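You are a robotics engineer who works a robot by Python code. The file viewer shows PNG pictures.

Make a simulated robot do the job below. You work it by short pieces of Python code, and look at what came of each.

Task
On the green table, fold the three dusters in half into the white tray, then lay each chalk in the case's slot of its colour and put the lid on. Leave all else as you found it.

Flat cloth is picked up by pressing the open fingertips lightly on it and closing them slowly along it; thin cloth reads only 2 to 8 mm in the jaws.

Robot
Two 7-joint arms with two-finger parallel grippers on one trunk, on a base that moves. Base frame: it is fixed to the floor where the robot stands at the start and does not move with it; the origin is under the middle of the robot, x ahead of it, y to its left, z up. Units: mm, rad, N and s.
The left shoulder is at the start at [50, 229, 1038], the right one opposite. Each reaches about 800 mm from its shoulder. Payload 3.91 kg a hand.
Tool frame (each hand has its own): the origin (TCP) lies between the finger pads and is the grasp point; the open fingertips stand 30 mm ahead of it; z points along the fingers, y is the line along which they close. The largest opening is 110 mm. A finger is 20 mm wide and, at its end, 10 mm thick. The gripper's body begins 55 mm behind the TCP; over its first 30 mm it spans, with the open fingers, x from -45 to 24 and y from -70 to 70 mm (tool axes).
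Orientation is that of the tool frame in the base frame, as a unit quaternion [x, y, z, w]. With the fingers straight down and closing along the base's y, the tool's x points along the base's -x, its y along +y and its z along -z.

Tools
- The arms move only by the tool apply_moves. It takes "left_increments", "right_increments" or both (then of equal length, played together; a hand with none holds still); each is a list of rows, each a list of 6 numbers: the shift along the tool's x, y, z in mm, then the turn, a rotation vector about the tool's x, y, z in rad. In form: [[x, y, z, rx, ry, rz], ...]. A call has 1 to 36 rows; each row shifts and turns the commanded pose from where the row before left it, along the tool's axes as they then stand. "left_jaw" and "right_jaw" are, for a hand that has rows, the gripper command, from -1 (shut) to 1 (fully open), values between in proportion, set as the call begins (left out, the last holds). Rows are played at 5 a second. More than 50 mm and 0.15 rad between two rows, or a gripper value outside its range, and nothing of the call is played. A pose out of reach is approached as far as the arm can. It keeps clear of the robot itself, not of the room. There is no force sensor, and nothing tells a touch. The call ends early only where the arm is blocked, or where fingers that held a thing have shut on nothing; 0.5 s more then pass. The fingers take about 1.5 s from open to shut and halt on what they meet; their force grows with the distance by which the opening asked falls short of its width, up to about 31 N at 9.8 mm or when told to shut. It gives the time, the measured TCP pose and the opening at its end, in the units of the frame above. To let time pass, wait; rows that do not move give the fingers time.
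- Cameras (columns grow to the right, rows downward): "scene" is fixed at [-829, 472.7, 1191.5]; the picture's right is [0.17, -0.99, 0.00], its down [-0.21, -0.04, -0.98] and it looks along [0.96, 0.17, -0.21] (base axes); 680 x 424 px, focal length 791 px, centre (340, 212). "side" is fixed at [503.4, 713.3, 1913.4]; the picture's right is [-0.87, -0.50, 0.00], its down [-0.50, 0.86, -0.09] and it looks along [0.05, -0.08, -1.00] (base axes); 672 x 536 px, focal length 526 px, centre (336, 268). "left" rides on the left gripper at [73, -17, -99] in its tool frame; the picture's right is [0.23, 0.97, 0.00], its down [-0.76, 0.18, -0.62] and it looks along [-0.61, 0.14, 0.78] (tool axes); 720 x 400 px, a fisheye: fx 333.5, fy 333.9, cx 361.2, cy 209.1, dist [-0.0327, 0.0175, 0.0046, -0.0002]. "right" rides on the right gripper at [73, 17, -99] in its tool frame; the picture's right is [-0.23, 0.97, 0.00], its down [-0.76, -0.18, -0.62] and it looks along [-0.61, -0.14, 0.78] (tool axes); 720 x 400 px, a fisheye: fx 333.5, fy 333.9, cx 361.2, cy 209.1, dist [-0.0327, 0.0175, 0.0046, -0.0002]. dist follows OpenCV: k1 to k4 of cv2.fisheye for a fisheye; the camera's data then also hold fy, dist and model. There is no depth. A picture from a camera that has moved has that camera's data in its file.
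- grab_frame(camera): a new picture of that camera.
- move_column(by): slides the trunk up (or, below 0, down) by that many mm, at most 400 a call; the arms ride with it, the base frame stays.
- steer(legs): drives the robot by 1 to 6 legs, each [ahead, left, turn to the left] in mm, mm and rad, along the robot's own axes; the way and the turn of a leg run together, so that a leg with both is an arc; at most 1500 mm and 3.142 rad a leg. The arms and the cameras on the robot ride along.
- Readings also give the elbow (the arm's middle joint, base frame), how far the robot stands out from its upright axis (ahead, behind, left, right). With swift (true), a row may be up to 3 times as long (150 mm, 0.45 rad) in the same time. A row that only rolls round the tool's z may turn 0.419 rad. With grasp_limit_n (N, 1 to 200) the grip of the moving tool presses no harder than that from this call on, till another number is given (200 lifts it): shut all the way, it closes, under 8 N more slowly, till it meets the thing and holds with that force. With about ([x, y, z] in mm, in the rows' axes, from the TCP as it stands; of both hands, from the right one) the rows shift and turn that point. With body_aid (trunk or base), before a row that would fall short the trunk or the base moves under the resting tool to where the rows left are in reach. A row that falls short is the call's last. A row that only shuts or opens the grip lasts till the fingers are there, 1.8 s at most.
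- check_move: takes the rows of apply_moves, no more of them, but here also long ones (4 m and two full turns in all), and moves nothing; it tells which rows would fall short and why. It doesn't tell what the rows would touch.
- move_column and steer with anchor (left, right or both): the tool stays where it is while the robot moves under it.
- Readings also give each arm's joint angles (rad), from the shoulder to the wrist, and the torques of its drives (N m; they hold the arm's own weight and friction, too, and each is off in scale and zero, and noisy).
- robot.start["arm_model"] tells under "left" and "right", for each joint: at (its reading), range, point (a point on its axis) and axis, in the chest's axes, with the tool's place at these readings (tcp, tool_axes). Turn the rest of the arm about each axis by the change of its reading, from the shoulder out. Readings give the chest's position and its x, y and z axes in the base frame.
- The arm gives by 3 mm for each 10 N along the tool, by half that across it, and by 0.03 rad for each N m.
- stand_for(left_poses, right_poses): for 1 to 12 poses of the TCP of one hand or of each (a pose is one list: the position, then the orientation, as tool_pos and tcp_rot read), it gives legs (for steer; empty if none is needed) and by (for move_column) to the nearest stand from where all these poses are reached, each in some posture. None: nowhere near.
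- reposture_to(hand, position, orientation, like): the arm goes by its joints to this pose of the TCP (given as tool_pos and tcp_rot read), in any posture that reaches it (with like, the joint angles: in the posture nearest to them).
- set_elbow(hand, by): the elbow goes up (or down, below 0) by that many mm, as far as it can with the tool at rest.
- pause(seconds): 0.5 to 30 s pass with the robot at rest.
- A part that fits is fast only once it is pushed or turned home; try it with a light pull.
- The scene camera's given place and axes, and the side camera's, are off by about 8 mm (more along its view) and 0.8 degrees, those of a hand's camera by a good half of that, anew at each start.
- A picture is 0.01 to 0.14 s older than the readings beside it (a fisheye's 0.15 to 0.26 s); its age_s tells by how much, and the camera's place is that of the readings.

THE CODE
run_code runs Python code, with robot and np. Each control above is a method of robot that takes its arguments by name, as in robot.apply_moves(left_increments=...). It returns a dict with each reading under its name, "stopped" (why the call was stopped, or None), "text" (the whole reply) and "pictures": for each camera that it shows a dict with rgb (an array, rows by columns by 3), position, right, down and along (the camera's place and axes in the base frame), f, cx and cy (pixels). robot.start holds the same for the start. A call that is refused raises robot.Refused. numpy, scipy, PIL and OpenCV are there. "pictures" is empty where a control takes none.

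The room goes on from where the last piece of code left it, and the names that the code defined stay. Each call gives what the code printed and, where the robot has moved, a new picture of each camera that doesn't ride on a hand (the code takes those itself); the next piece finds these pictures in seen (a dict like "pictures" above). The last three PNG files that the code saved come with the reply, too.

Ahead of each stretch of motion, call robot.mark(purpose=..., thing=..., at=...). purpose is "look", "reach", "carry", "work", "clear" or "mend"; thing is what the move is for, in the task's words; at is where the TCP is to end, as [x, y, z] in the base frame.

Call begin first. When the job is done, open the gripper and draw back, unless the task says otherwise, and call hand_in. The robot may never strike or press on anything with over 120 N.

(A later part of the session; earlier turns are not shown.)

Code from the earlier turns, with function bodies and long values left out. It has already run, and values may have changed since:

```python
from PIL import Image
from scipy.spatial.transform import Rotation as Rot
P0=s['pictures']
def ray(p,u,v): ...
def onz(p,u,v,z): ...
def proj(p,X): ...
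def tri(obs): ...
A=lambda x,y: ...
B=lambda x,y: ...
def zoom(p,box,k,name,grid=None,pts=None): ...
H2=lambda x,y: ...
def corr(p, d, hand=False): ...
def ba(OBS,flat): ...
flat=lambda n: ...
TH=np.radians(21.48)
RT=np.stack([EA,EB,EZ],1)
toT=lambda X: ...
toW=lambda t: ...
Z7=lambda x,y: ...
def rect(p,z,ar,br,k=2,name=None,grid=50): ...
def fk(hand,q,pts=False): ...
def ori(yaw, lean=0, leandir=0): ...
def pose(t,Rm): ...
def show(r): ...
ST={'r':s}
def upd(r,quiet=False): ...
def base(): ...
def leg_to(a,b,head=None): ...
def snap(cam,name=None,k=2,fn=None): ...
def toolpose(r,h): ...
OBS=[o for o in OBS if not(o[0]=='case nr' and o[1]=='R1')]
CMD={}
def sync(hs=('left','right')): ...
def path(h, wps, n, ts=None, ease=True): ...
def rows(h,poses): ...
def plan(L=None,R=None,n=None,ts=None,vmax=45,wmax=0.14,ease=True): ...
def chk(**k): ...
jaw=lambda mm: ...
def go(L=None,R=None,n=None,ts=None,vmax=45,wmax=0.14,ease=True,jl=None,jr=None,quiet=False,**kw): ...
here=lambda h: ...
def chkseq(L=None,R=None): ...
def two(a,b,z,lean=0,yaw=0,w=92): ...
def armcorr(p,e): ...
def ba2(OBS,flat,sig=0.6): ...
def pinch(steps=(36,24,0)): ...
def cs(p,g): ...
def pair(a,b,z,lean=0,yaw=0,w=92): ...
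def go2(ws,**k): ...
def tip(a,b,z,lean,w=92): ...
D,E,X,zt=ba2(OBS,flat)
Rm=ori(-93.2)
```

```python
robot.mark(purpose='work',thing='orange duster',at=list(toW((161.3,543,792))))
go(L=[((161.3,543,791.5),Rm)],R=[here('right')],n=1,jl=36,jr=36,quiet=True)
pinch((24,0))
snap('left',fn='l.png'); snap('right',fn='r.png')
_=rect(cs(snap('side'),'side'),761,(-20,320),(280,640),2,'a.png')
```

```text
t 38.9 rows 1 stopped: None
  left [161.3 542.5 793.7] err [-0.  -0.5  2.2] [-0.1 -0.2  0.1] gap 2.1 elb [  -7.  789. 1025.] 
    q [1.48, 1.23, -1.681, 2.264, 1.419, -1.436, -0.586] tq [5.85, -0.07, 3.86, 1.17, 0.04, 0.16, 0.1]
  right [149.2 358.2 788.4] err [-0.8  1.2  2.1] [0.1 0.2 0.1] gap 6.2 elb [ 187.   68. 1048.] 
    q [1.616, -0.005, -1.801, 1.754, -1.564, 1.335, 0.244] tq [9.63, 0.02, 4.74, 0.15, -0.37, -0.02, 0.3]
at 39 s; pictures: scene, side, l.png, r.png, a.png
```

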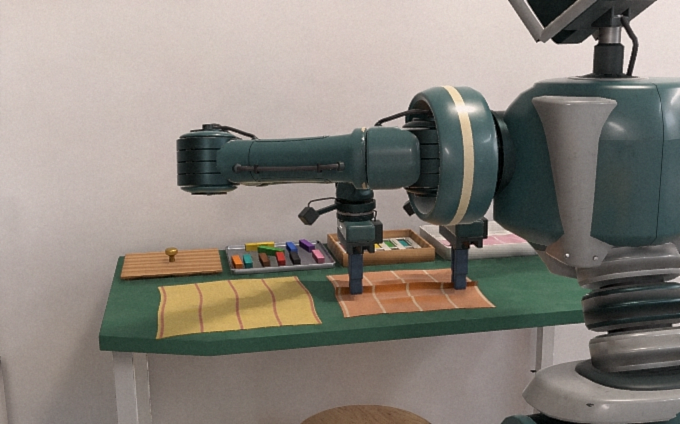

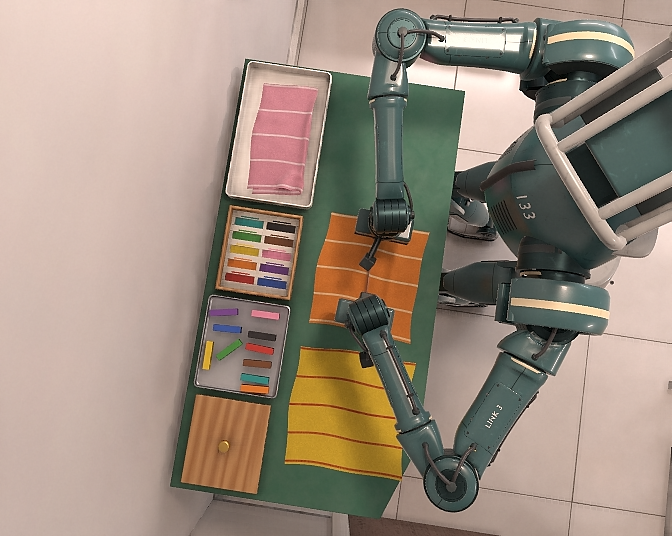

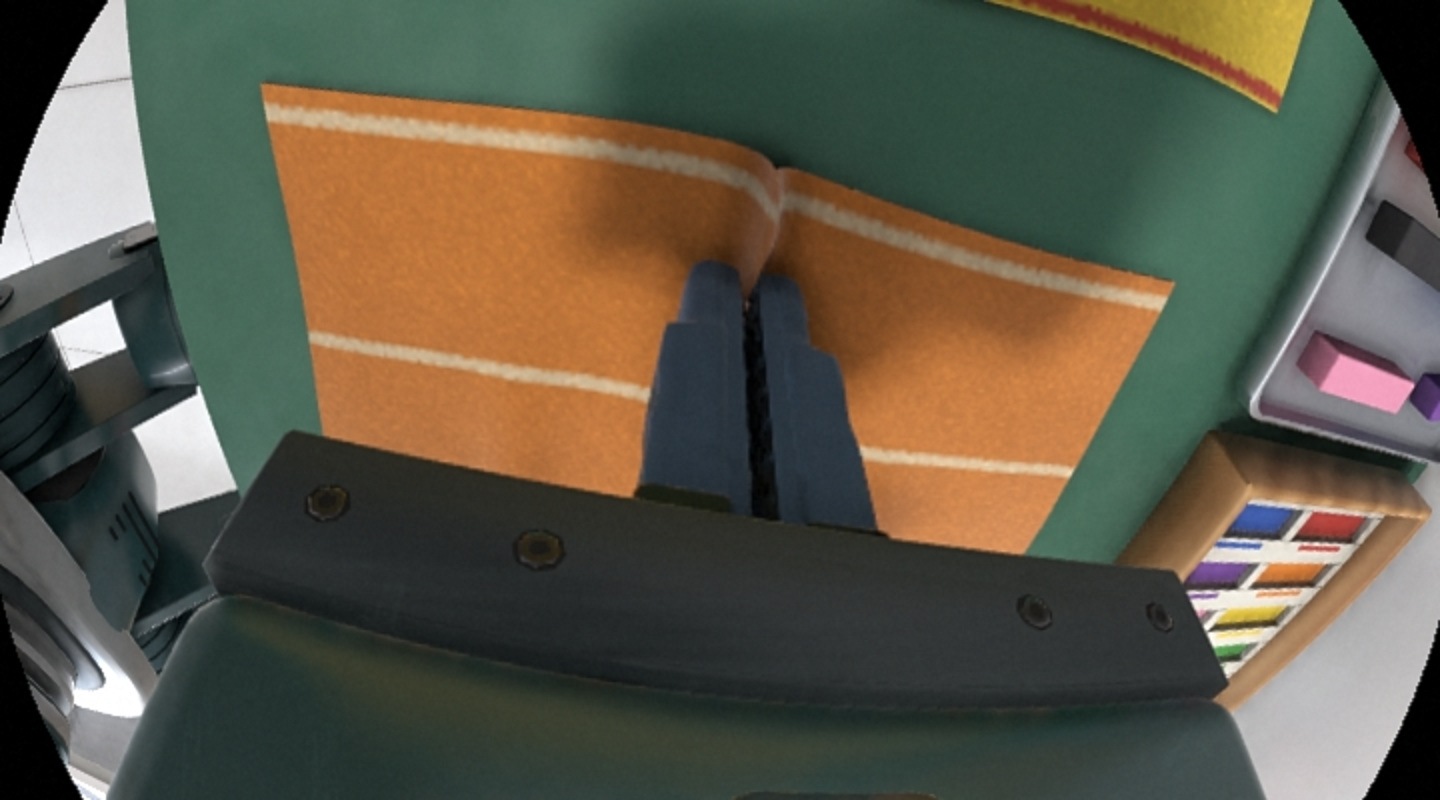

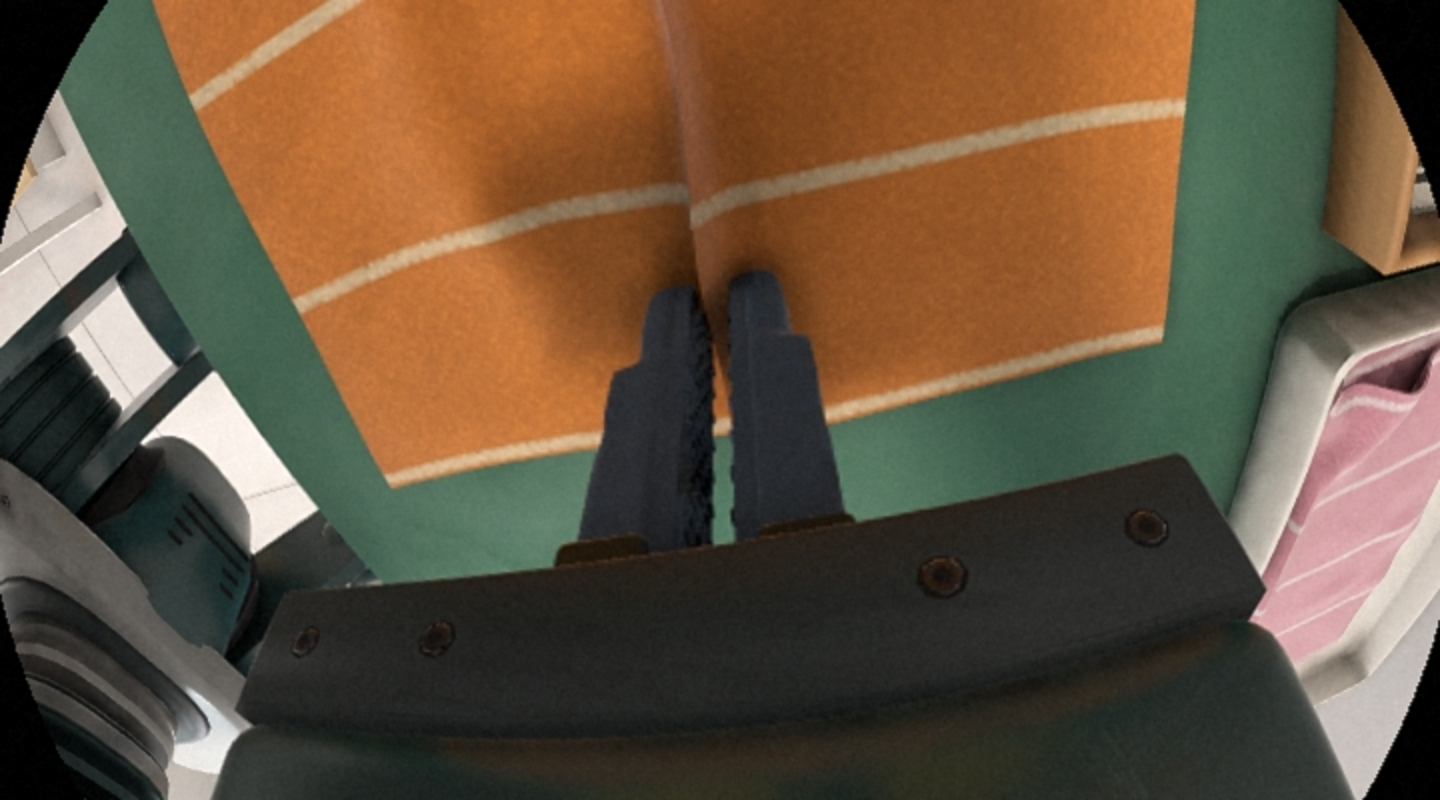

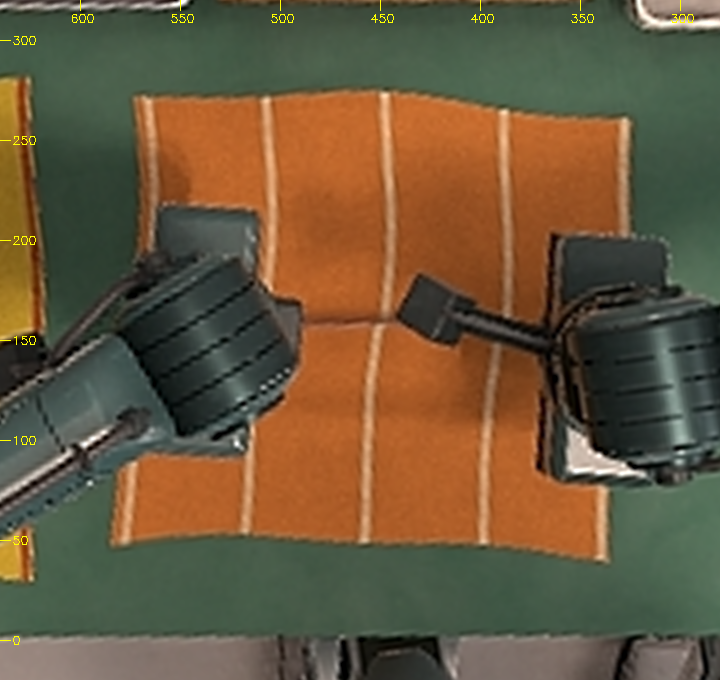

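```python
OFF={'left':np.array([1.5,2,4.]),'right':np.array([-1.5,0,-1.])}
robot.mark(purpose='carry',thing='orange duster',at=list(toW((461,263,952))))
go2([pair(156,449,860,0,-3.2),pair(175,425,955,2,-3),tip(330,260,940,12),tip(470,169,920,20)],vmax=32)
snap('left',fn='l.png'); snap('right',fn='r.png')
```

```text
t 44.1 rows 23 stopped: None
  left [461.4 262.8 952.4] err [ 0.1 -0.2  0.2] [-0.3  0.2 -0.1] gap 2.1 elb [ 177.  466. 1092.] 
    q [1.744, -0.061, -1.564, 0.747, 1.445, -1.45, -0.761] tq [14.63, 0.51, 3.63, -0.6, -0.28, 0.1, 0.1]
  right [458.4  77.2 947. ] err [ 0.2  0.2 -0.2] [-0.3 -0.  -0. ] gap 2.1 elb [ 150.  -94. 1091.] 
    q [1.766, 0.534, -1.621, 1.204, -1.655, 1.408, -0.885] tq [14.5, 0.08, 7.15, -0.19, -0.27, -0.17, 0.31]
at 46 s; pictures: scene, side, l.png, r.png
```

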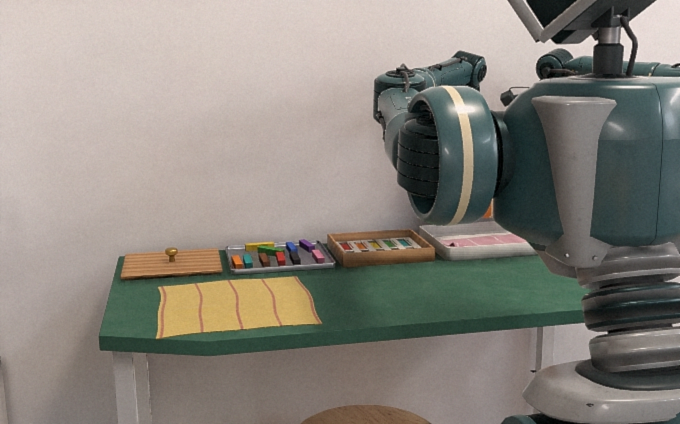

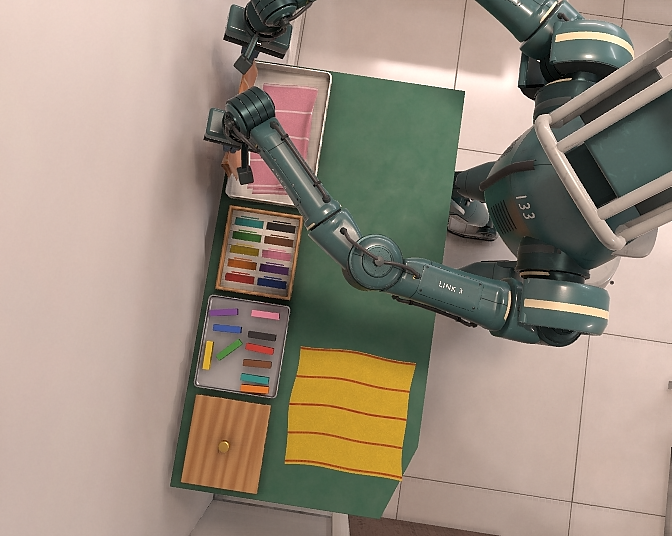

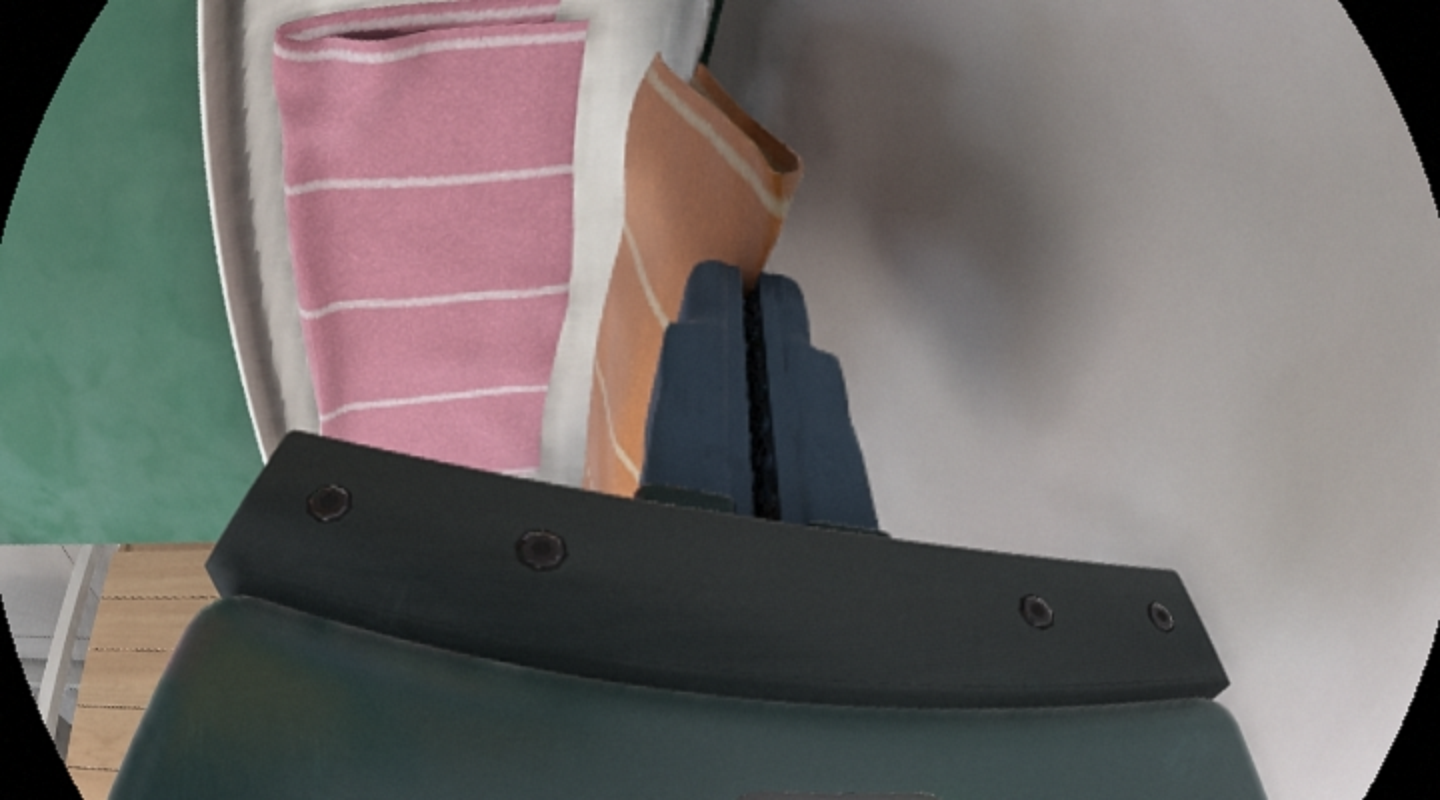

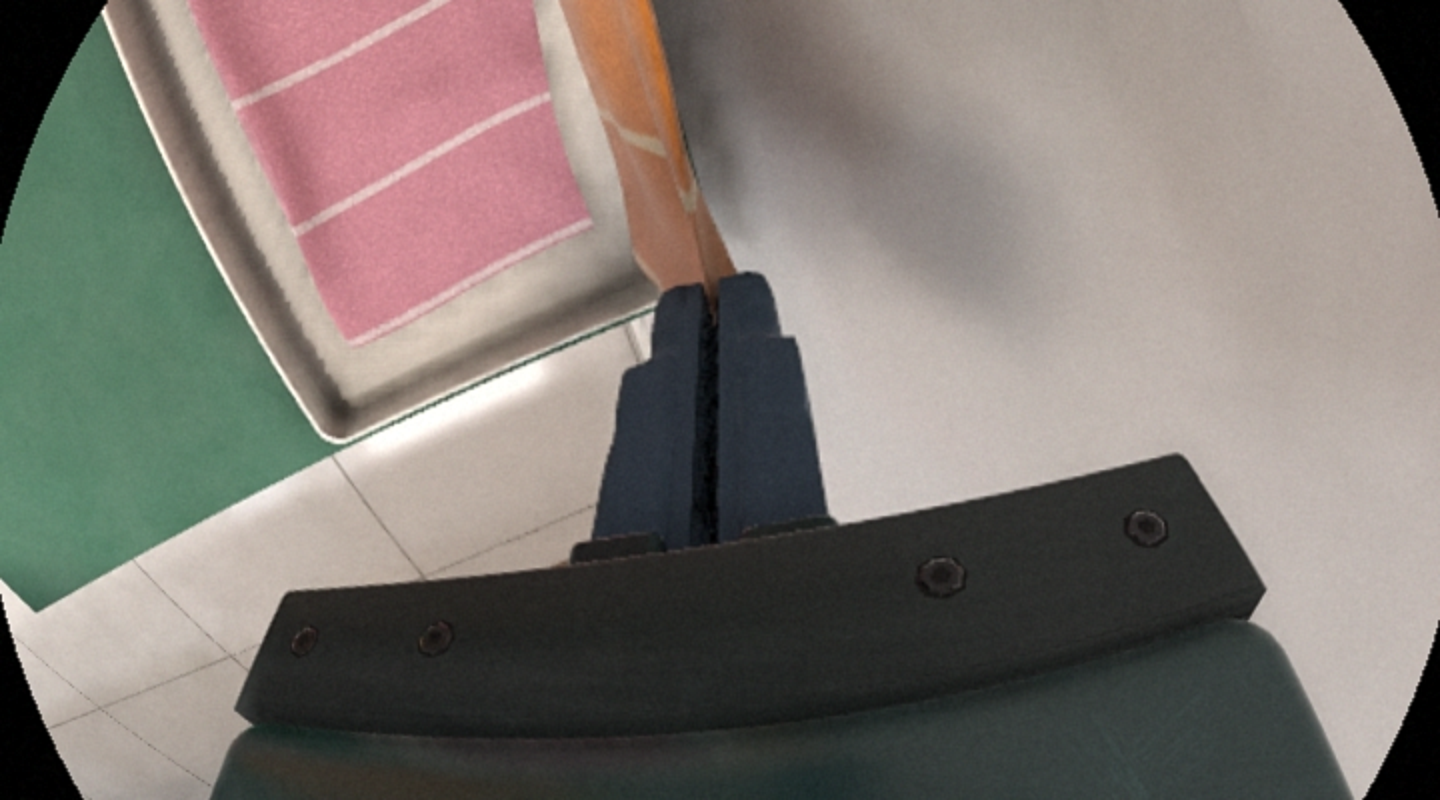

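```python
go2([tip(464,170,885,20),tip(410,170,827,20),tip(349,170,778,20)],vmax=16)
snap('left',fn='l.png'); snap('right',fn='r.png')
```

```text
t 49.0 rows 15 stopped: None
  left [340.8 263.7 810.6] err [ 0.6 -0.3  0.4] [ 0.3  0.1 -0. ] gap 2.1 elb [ 181.  544. 1036.] 
    q [1.573, 0.192, -1.728, 1.513, 1.237, -1.342, -0.19] tq [12.66, 0.06, 6.27, 0.16, -0.27, 0.06, 0.13]
  right [337.6  78.4 805. ] err [ 0.3  0.4 -0.2] [-0.2 -0.1 -0. ] gap 2.1 elb [ 105. -166. 1038.] 
    q [1.587, 0.812, -1.766, 1.843, -1.932, 1.227, -0.447] tq [11.77, -0.18, 8.17, 1.08, -0.31, -0.18, 0.38]
at 49 s; pictures: scene, side, l.png, r.png
```

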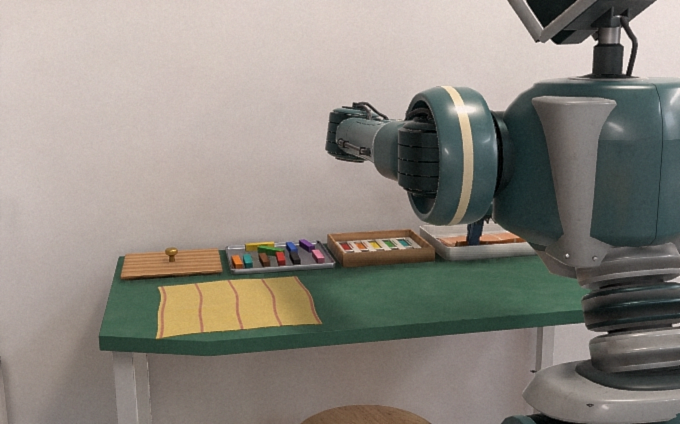

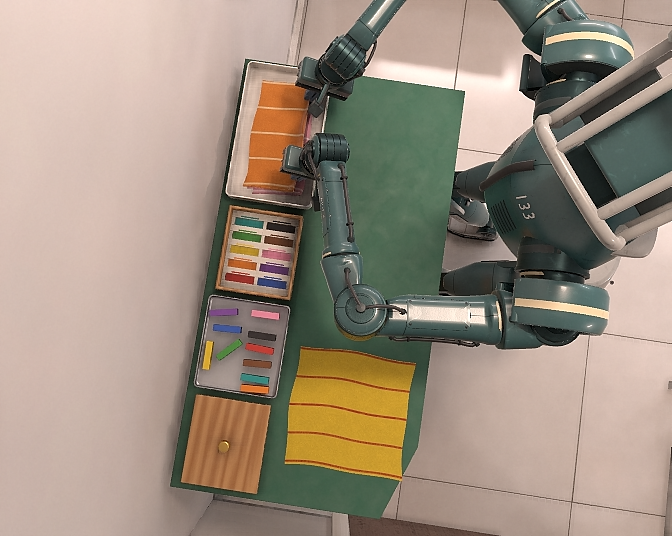

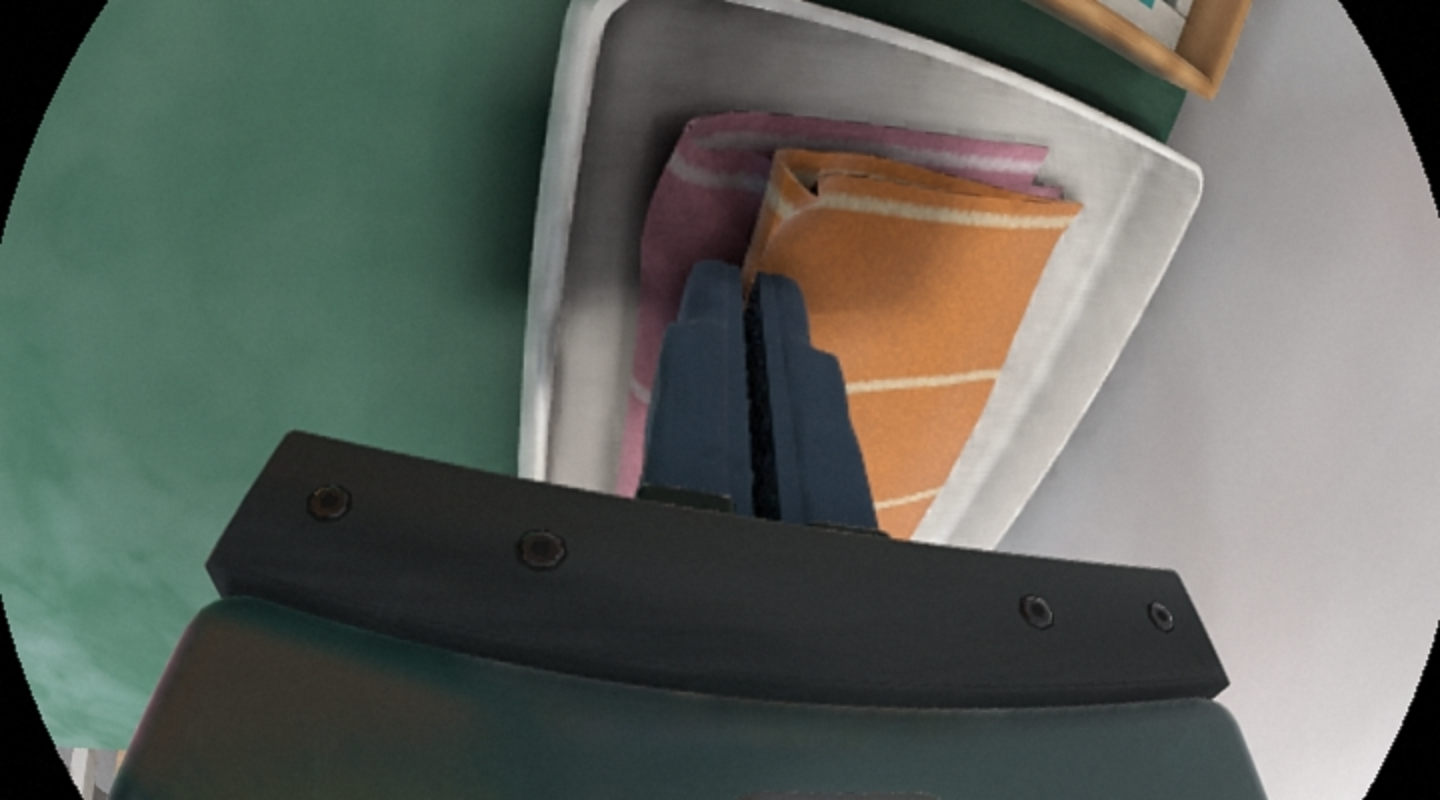

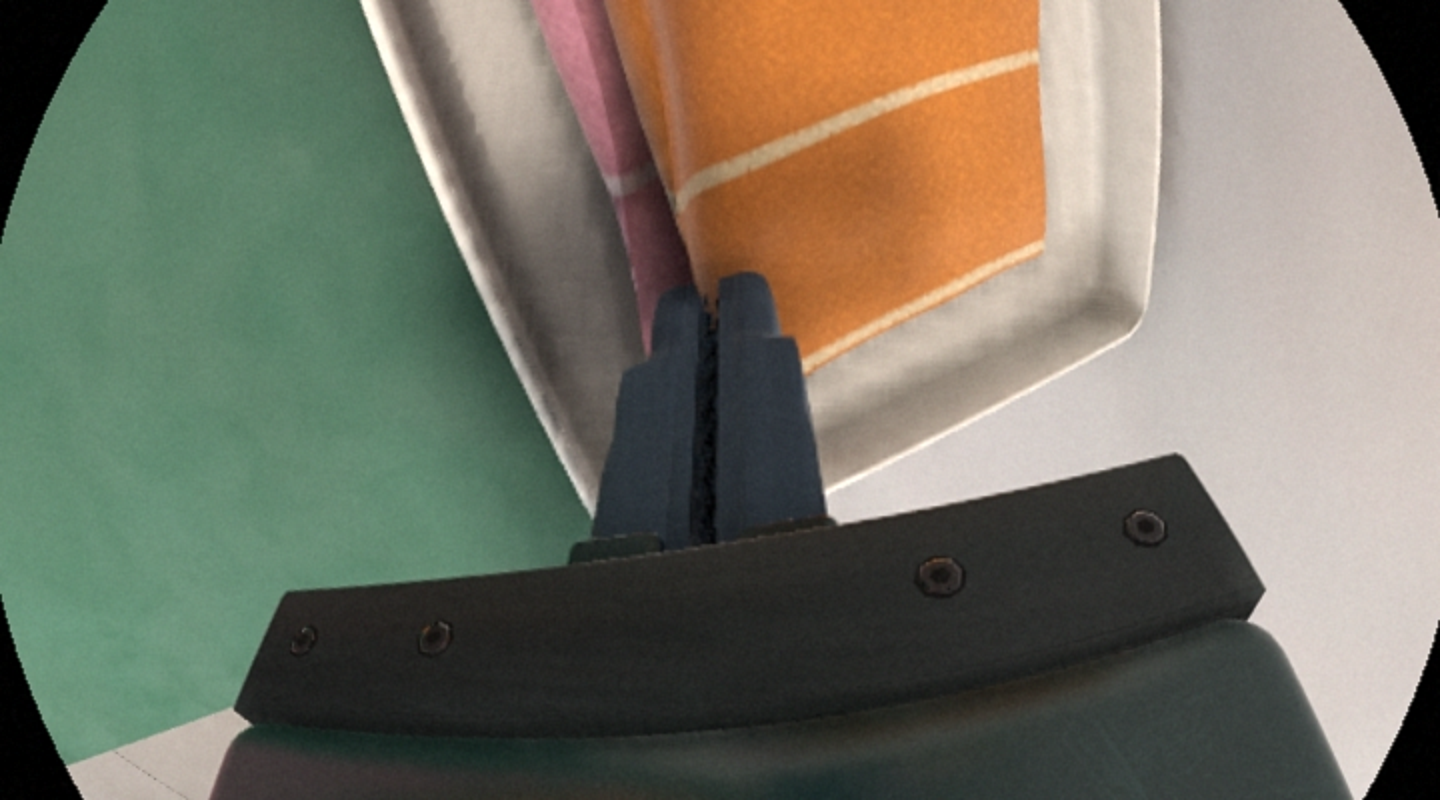

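```python
cT=toT(ST['r']['chest position']); print(cT)
def test(sa,sb,seq):
    sh=np.array([cT[0]-sa,cT[1]-sb,0])
    print((sa,sb),end=' '); chkseq(L=[(x[0][0]+sh,x[0][1]) for x in seq],R=[(x[1][0]+sh,x[1][1]) for x in seq])
seq=[pair(250,400,900,10),pair(156,747,815),pair(156,747,789),pair(156,747,860),pair(175,700,955),tip(330,300,945,15),tip(470,170,925,28),tip(464,170,890,28),tip(349,170,784,20)]
for sa,sb in((-175,355),(-165,355),(-160,365),(-175,380),(-175,420)): test(sa,sb,seq)
C0={c:corr(P0[c],D[c]) for c in P0}
for z in(300,350,400,450): print(z,onz(C0['side'],523.3,222.7,z),onz(C0['side'],568.3,136.7,z),onz(C0['side'],512,205,z))
for z in(400,430,460): print(z,[toT(onz(C0['left'],*H2(*a),z)) for a in((640,251),(512,350),(560,275),(740,280))],toT(onz(C0['scene'],365,405,z)))
```

```text
[-174.9  273.3 1038. ]
(-175, 355) right hand would fall short: row 2, 3, 4, 5 (row 2: joint 2 at its end (1 is at the shoulder); short by 91.0 mm and 0.035 rad; another posture of the arm reaches the last pose; with body_aid the robot looks for a place from which the rows are in reach)
(-165, 355) right hand would fall short: row 2, 3, 4, 5 (row 2: joint 2 at its end (1 is at the shoulder); short by 90.0 mm and 0.035 rad; another posture of the arm reaches the last pose; with body_aid the robot looks for a place from which the rows are in reach)
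(-160, 365) right hand would fall short: row 2, 3, 4, 5 (row 2: joint 2 at its end (1 is at the shoulder); short by 80.0 mm and 0.035 rad; another posture of the arm reaches the last pose; with body_aid the robot looks for a place from which the rows are in reach)
(-175, 380) left hand would fall short: row 7 (row 7: joint 2 at its end (1 is at the shoulder); short by 4.0 mm and 0.0 rad; another posture of the arm reaches the last pose; with body_aid the robot looks for a place from which the rows are in reach)
right hand would fall short: row 2, 3, 4, 5 (row 2: joint 2 at its end (1 is at the shoulder); short by 64.0 mm and 0.017 rad; another posture of the arm reaches the last pose; with body_aid the robot looks for a place from which the rows are in reach)
(-175, 420) left hand would fall short: row 7, 8, 9 (row 7: joint 2 at its end (1 is at the shoulder); short by 39.0 mm and 0.052 rad; the last pose is in reach with the trunk moved by -200.0 mm; with body_aid the robot looks for a place from which the rows are in reach)
right hand would fall short: row 2, 3, 4, 5 (row 2: joint 2 at its end (1 is at the shoulder); short by 21.0 mm and 0.017 rad; another posture of the arm reaches the last pose; with body_aid the robot looks for a place from which the rows are in reach)
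300 [135.4 153.4 300. ] [ 142.9 -161.2  300. ] [192.5 121.9 300. ]
350 [146.7 170.6 350. ] [ 154.  -134.2  350. ] [202.  140.1 350. ]
400 [158.  187.8 400. ] [ 165.  -107.2  400. ] [211.5 158.4 400. ]
450 [169.3 205.1 450. ] [176.1 -80.2 450. ] [221.  176.6 450. ]
400 [array([ 99.7, 518. , 400. ]), array([188.4, 356.2, 400. ]), array([111.3, 433.7, 400. ]), array([145. , 608.3, 400. ])] [457.2 456.2 400. ]
430 [array([ 87. , 524.1, 430. ]), array([171.1, 370.6, 430. ]), array([ 98. , 444.2, 430. ]), array([129.9, 609.7, 430. ])] [398.3 470.  430. ]
460 [array([ 74.3, 530.2, 460. ]), array([153.8, 385. , 460. ]), array([ 84.7, 454.6, 460. ]), array([114.9, 611.1, 460. ])] [339.4 483.8 460. ]
at 49 s; pictures: scene, side
```

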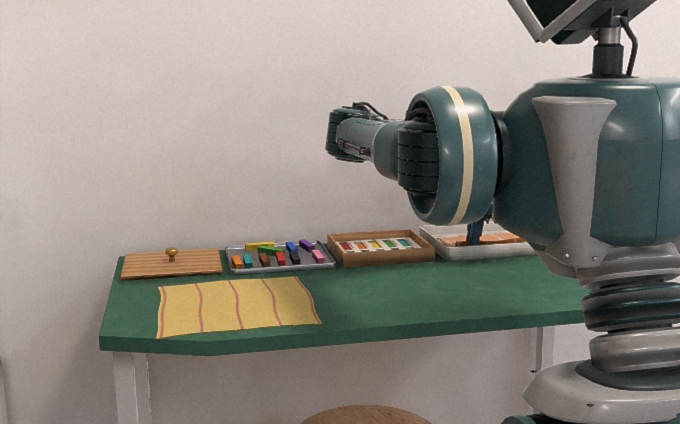

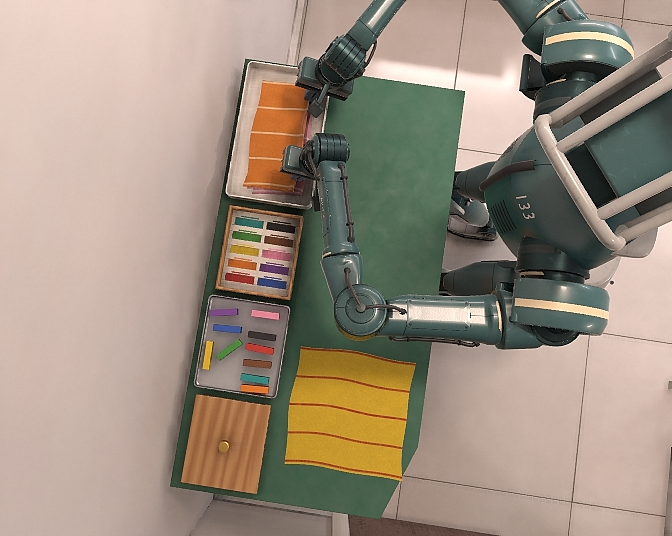

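```python
robot.mark(purpose='clear',thing='orange duster',at=list(toW((325,264,855))))
go(L=[here('left')],R=[here('right')],n=1,jl=16,jr=16,quiet=True)
go2([tip(334,170,822,20)],n=3,quiet=True)
robot.mark(purpose='reach',thing='yellow duster',at=list(toW((155,840,792))))
go2([pair(250,290,875,10),pair(156,500,825,0,0.4)],jl=48,jr=48,vmax=42)
def step(a,b,head=None,**k):
    r0=ST['r']; c0,h0=base(); r=robot.steer(legs=[leg_to(a,b,head)],**k); ST['r']=r; c1,h1=base()
    Rz=Rot.from_euler('z',h1-h0).as_matrix()
    for h in CMD: CMD[h]=(c1+Rz@(CMD[h][0]-c0),Rz@CMD[h][1])
    print('t',r['time_s'],'stopped',r['stopped'],'chest',toT(c1),'head',round(np.degrees(h1-TH),2))
    for h in CMD:
        p,Rm=toolpose(r,h); print(' ',h,toT(p),'err',(p-CMD[h][0])@RT,'gap',r[h+'_finger_gap'])
    return r
if not ST['r']['stopped']:
    step(-177,273+247)
    snap('left','L4',fn='l.png'); snap('right','R4',fn='r.png')
```

```text
t 53.4 rows 11 stopped: None
  left [157.5 594.1 829.7] err [0.6 0.1 0.7] [ 0.1  0.1 -0.1] gap 48.1 elb [ -55.  805. 1037.] 
    q [1.583, 1.396, -1.651, 2.25, 1.529, -1.518, -0.719] tq [6.64, -0.81, 5.36, 0.81, 0.02, -0.12, 0.19]
  right [155.4 408.7 823.7] err [ 0.3  0.7 -0.3] [-0.2  0.1  0. ] gap 48.1 elb [ 180.  111. 1040.] 
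    q [1.585, -0.145, -1.66, 1.569, -1.553, 1.484, 0.141] tq [11.42, 0.16, 8.11, 1.07, -0.15, -0.03, 0.38]
t 59.1 stopped stopped in leg 1: the robot was blocked; the commanded pose is now the measured one chest [-175.8  338.7 1037.6] head 0.19
  left [157.9 658.1 829.7] err [ 1.  -0.3  0.9] gap 48.1
  right [155.2 472.9 823.5] err [ 0.5  0.6 -0.3] gap 48.1
at 59 s; pictures: scene, side, l.png, r.png
```

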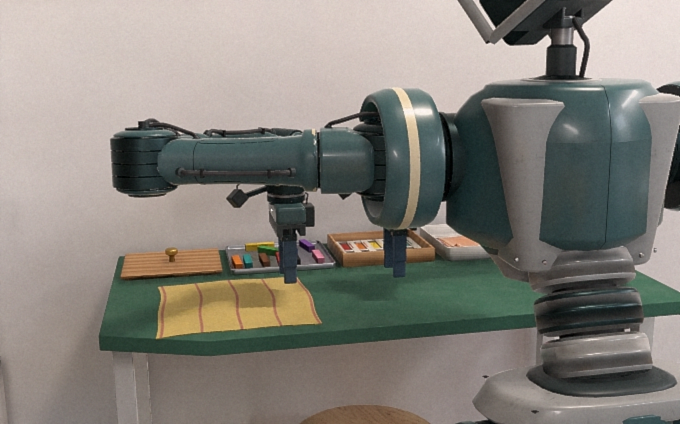

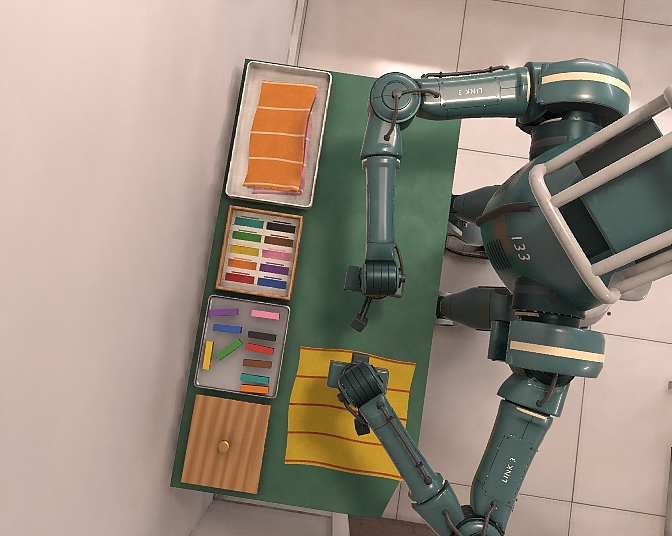

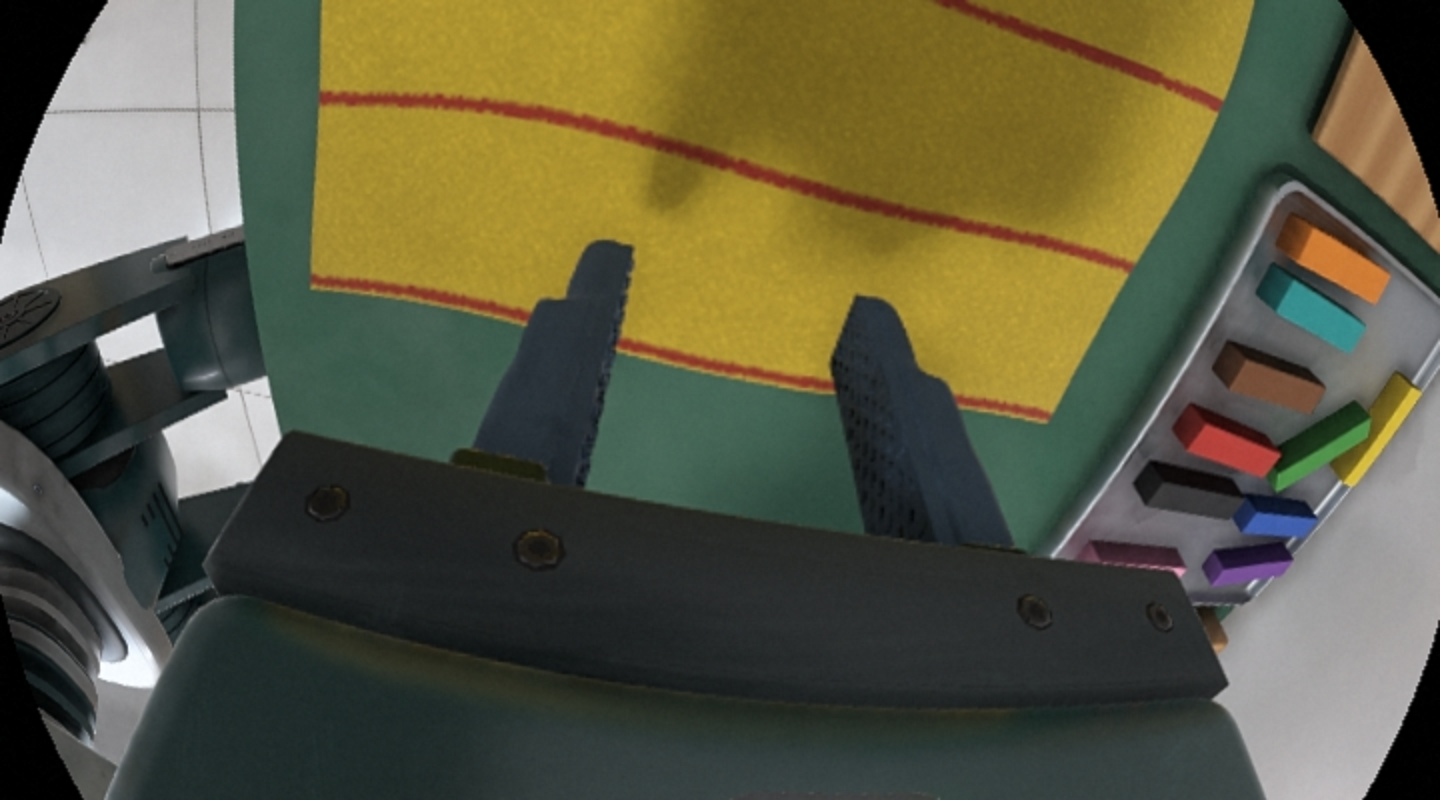

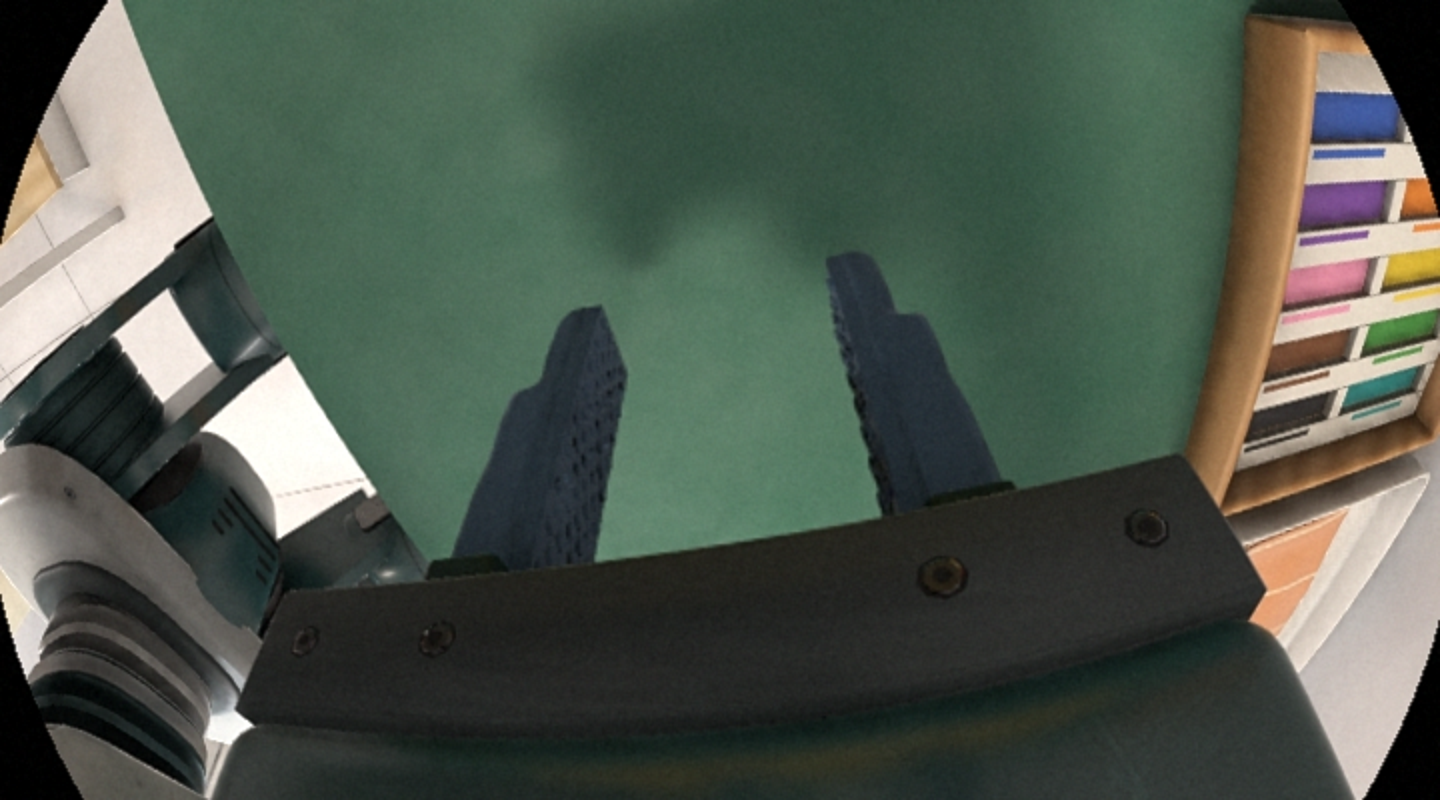

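```python
print(ST['r']['text'])
a=zoom(P0['scene'],(270,380,470,424),6,None); b=zoom(seen['scene'],(270,380,470,424),6,None)
im=Image.new('RGB',(1200,540)); im.paste(a,(0,0)); im.paste(b,(0,270)); im.save('a.png')
zoom(seen['side'],(400,170,560,370),6,'b.png')
sync()
show(robot.stand_for(left_poses=[pose(*pair(156,747,790)[0]),pose(*pair(160,730,950)[0])],right_poses=[pose(*pair(156,747,790)[1]),pose(*pair(160,730,950)[1])]))
for a in((716,92),(542,190),(806,256)): print(toT(onz(C0['left'],*H2(*a),0)))
```

```text
time_s: 59.1
left_tool_pos: [402.4, 778.7, 829.7]
left_tcp_rot: [0.563, 0.827, 0.0, -0.001]
left_finger_gap: 48.1
left_joint angles: [1.583, 1.396, -1.651, 2.251, 1.529, -1.518, -0.719]
left_joint torques: [6.2, 0.0, 5.11, 0.65, 0.09, -0.01, 0.14]
left_elbow: [128.1, 898.0, 1037.0]
right_tool_pos: [467.6, 605.4, 823.5]
right_tcp_rot: [0.561, 0.828, -0.001, 0.001]
right_finger_gap: 48.1
right_joint angles: [1.587, -0.143, -1.658, 1.569, -1.555, 1.484, 0.141]
right_joint torques: [10.96, -0.53, 7.81, 0.79, -0.08, 0.05, 0.35]
right_elbow: [599.2, 337.0, 1040.1]
trunk travel left (down, up): [-258.0, 245.0]
robot x, y, heading: [212.0, 353.3, 0.381]
stands out: [400.0, 300.0, 590.0, 300.0]
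chest position: [208.8, 359.3, 1037.6]
chest axes: [[0.9294, 0.3692, 0.0], [-0.3692, 0.9294, -0.0003], [-0.0001, 0.0002, 1.0]]
stopped in leg 1: the robot was blocked; the commanded pose is now the measured one
{'stopped': None, 'text': 'legs: [[-150.0, 375.0, 0.0]]\nby: 0.0', 'legs': [[-150.0, 375.0, 0.0]], 'by': 0.0}
[ 29.4 596.2   0. ]
[135.9 304.3   0. ]
[315.6 700.8   0. ]
at 59 s; pictures: scene, side, a.png, b.png
```

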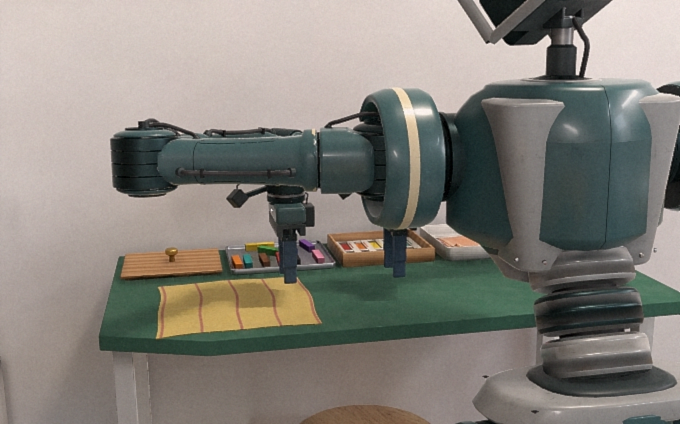

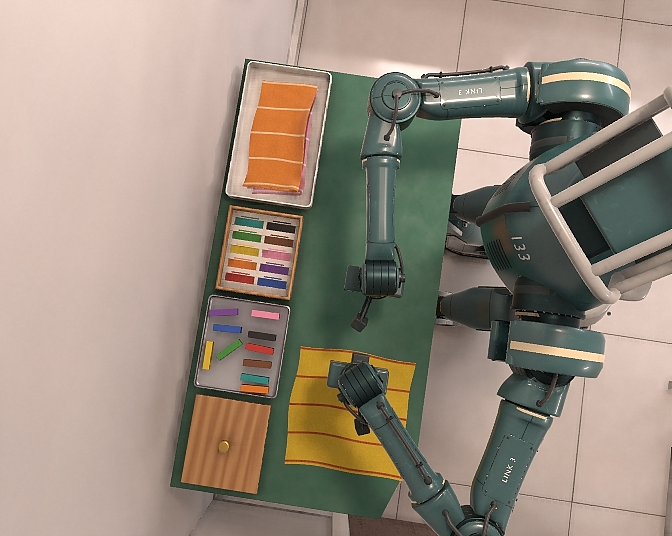

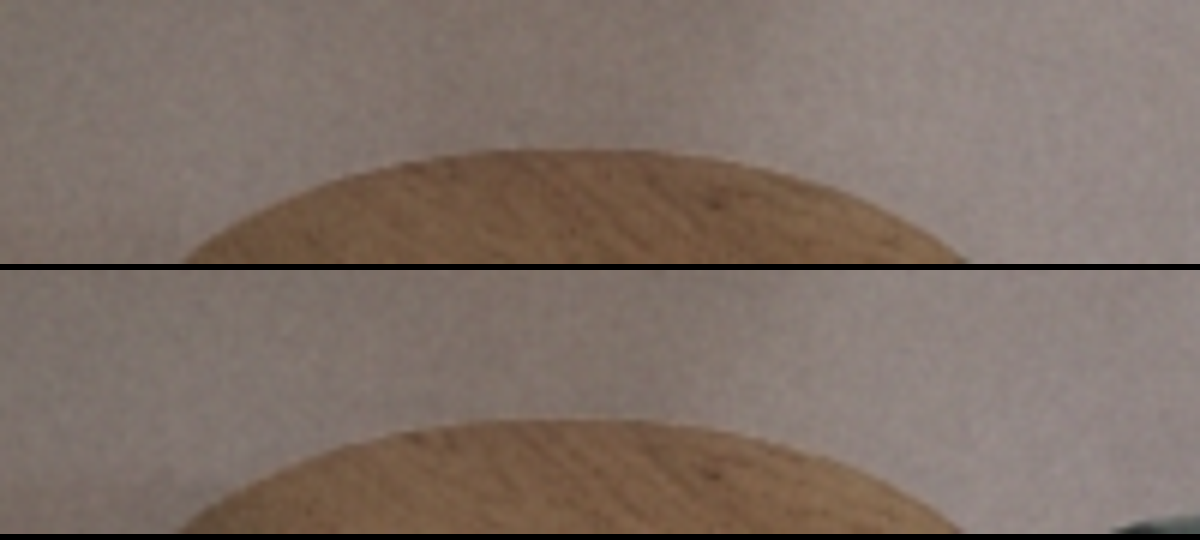

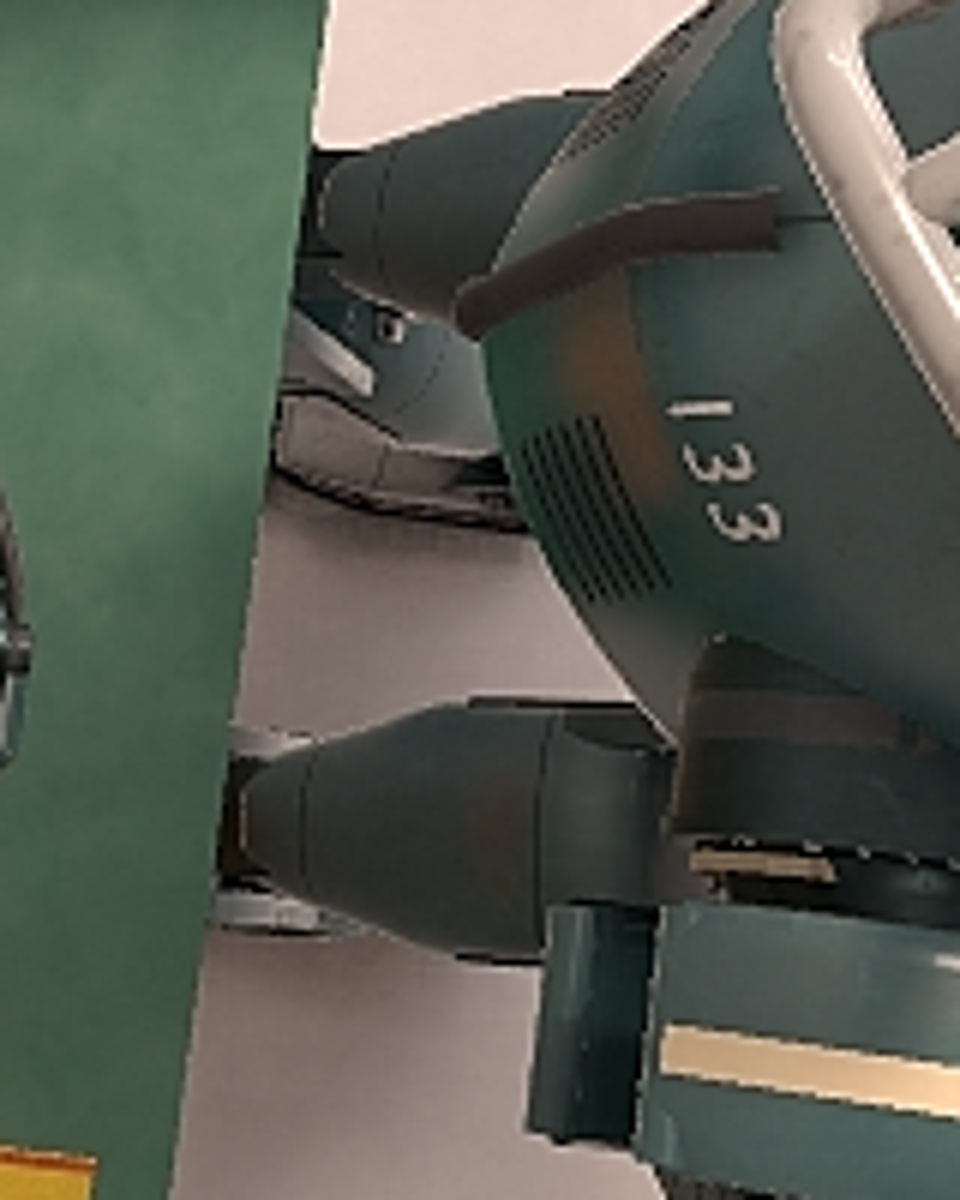

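```python
def walk(pts):
    c,h=base(); legs=[]; cur=c[:2].copy(); hh=ST['r']['robot x, y, heading'][2]
    for i,(a,b) in enumerate(pts):
        t=toW((a,b,0))[:2]; d=t-cur; v=np.array([[np.cos(h),np.sin(h)],[-np.sin(h),np.cos(h)]])@d; legs.append([float(v[0]),float(v[1]),0.]); cur=t
    c0,h0=base(); r=robot.steer(legs=legs); ST['r']=r; c1,h1=base()
    Rz=Rot.from_euler('z',h1-h0).as_matrix()
    for hd in CMD: CMD[hd]=(c1+Rz@(CMD[hd][0]-c0),Rz@CMD[hd][1])
    if r['stopped']: sync()
    print('t',r['time_s'],'stopped',r['stopped'],'chest',toT(c1),'head',round(np.degrees(h1-TH),2))
    for hd in CMD:
        p,Rm=toolpose(r,hd); print(' ',hd,toT(p),'err',(p-CMD[hd][0])@RT,'gap',r[hd+'_finger_gap'])
    return r
robot.mark(purpose='mend',thing='yellow duster',at=list(toW((25,880,830))))
walk([(-300,355),(-312,560)])
chkseq(L=[pair(156,747,815)[0],pair(156,747,789)[0],pair(156,730,960)[0]],R=[pair(156,747,815)[1],pair(156,747,789)[1],pair(156,730,960)[1]])
snap('left',fn='l.png')
```

```text
t 62.4 stopped None chest [-312.9  556.  1037.7] head -0.01
  left [ 21.9 874.1 830. ] err [ 0.  -0.2  0.2] gap 48.1
  right [ 18.5 689.  823.9] err [ 0.  -0.2  0.3] gap 48.1
every row is in reach
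at 62 s; pictures: scene, side, l.png
```

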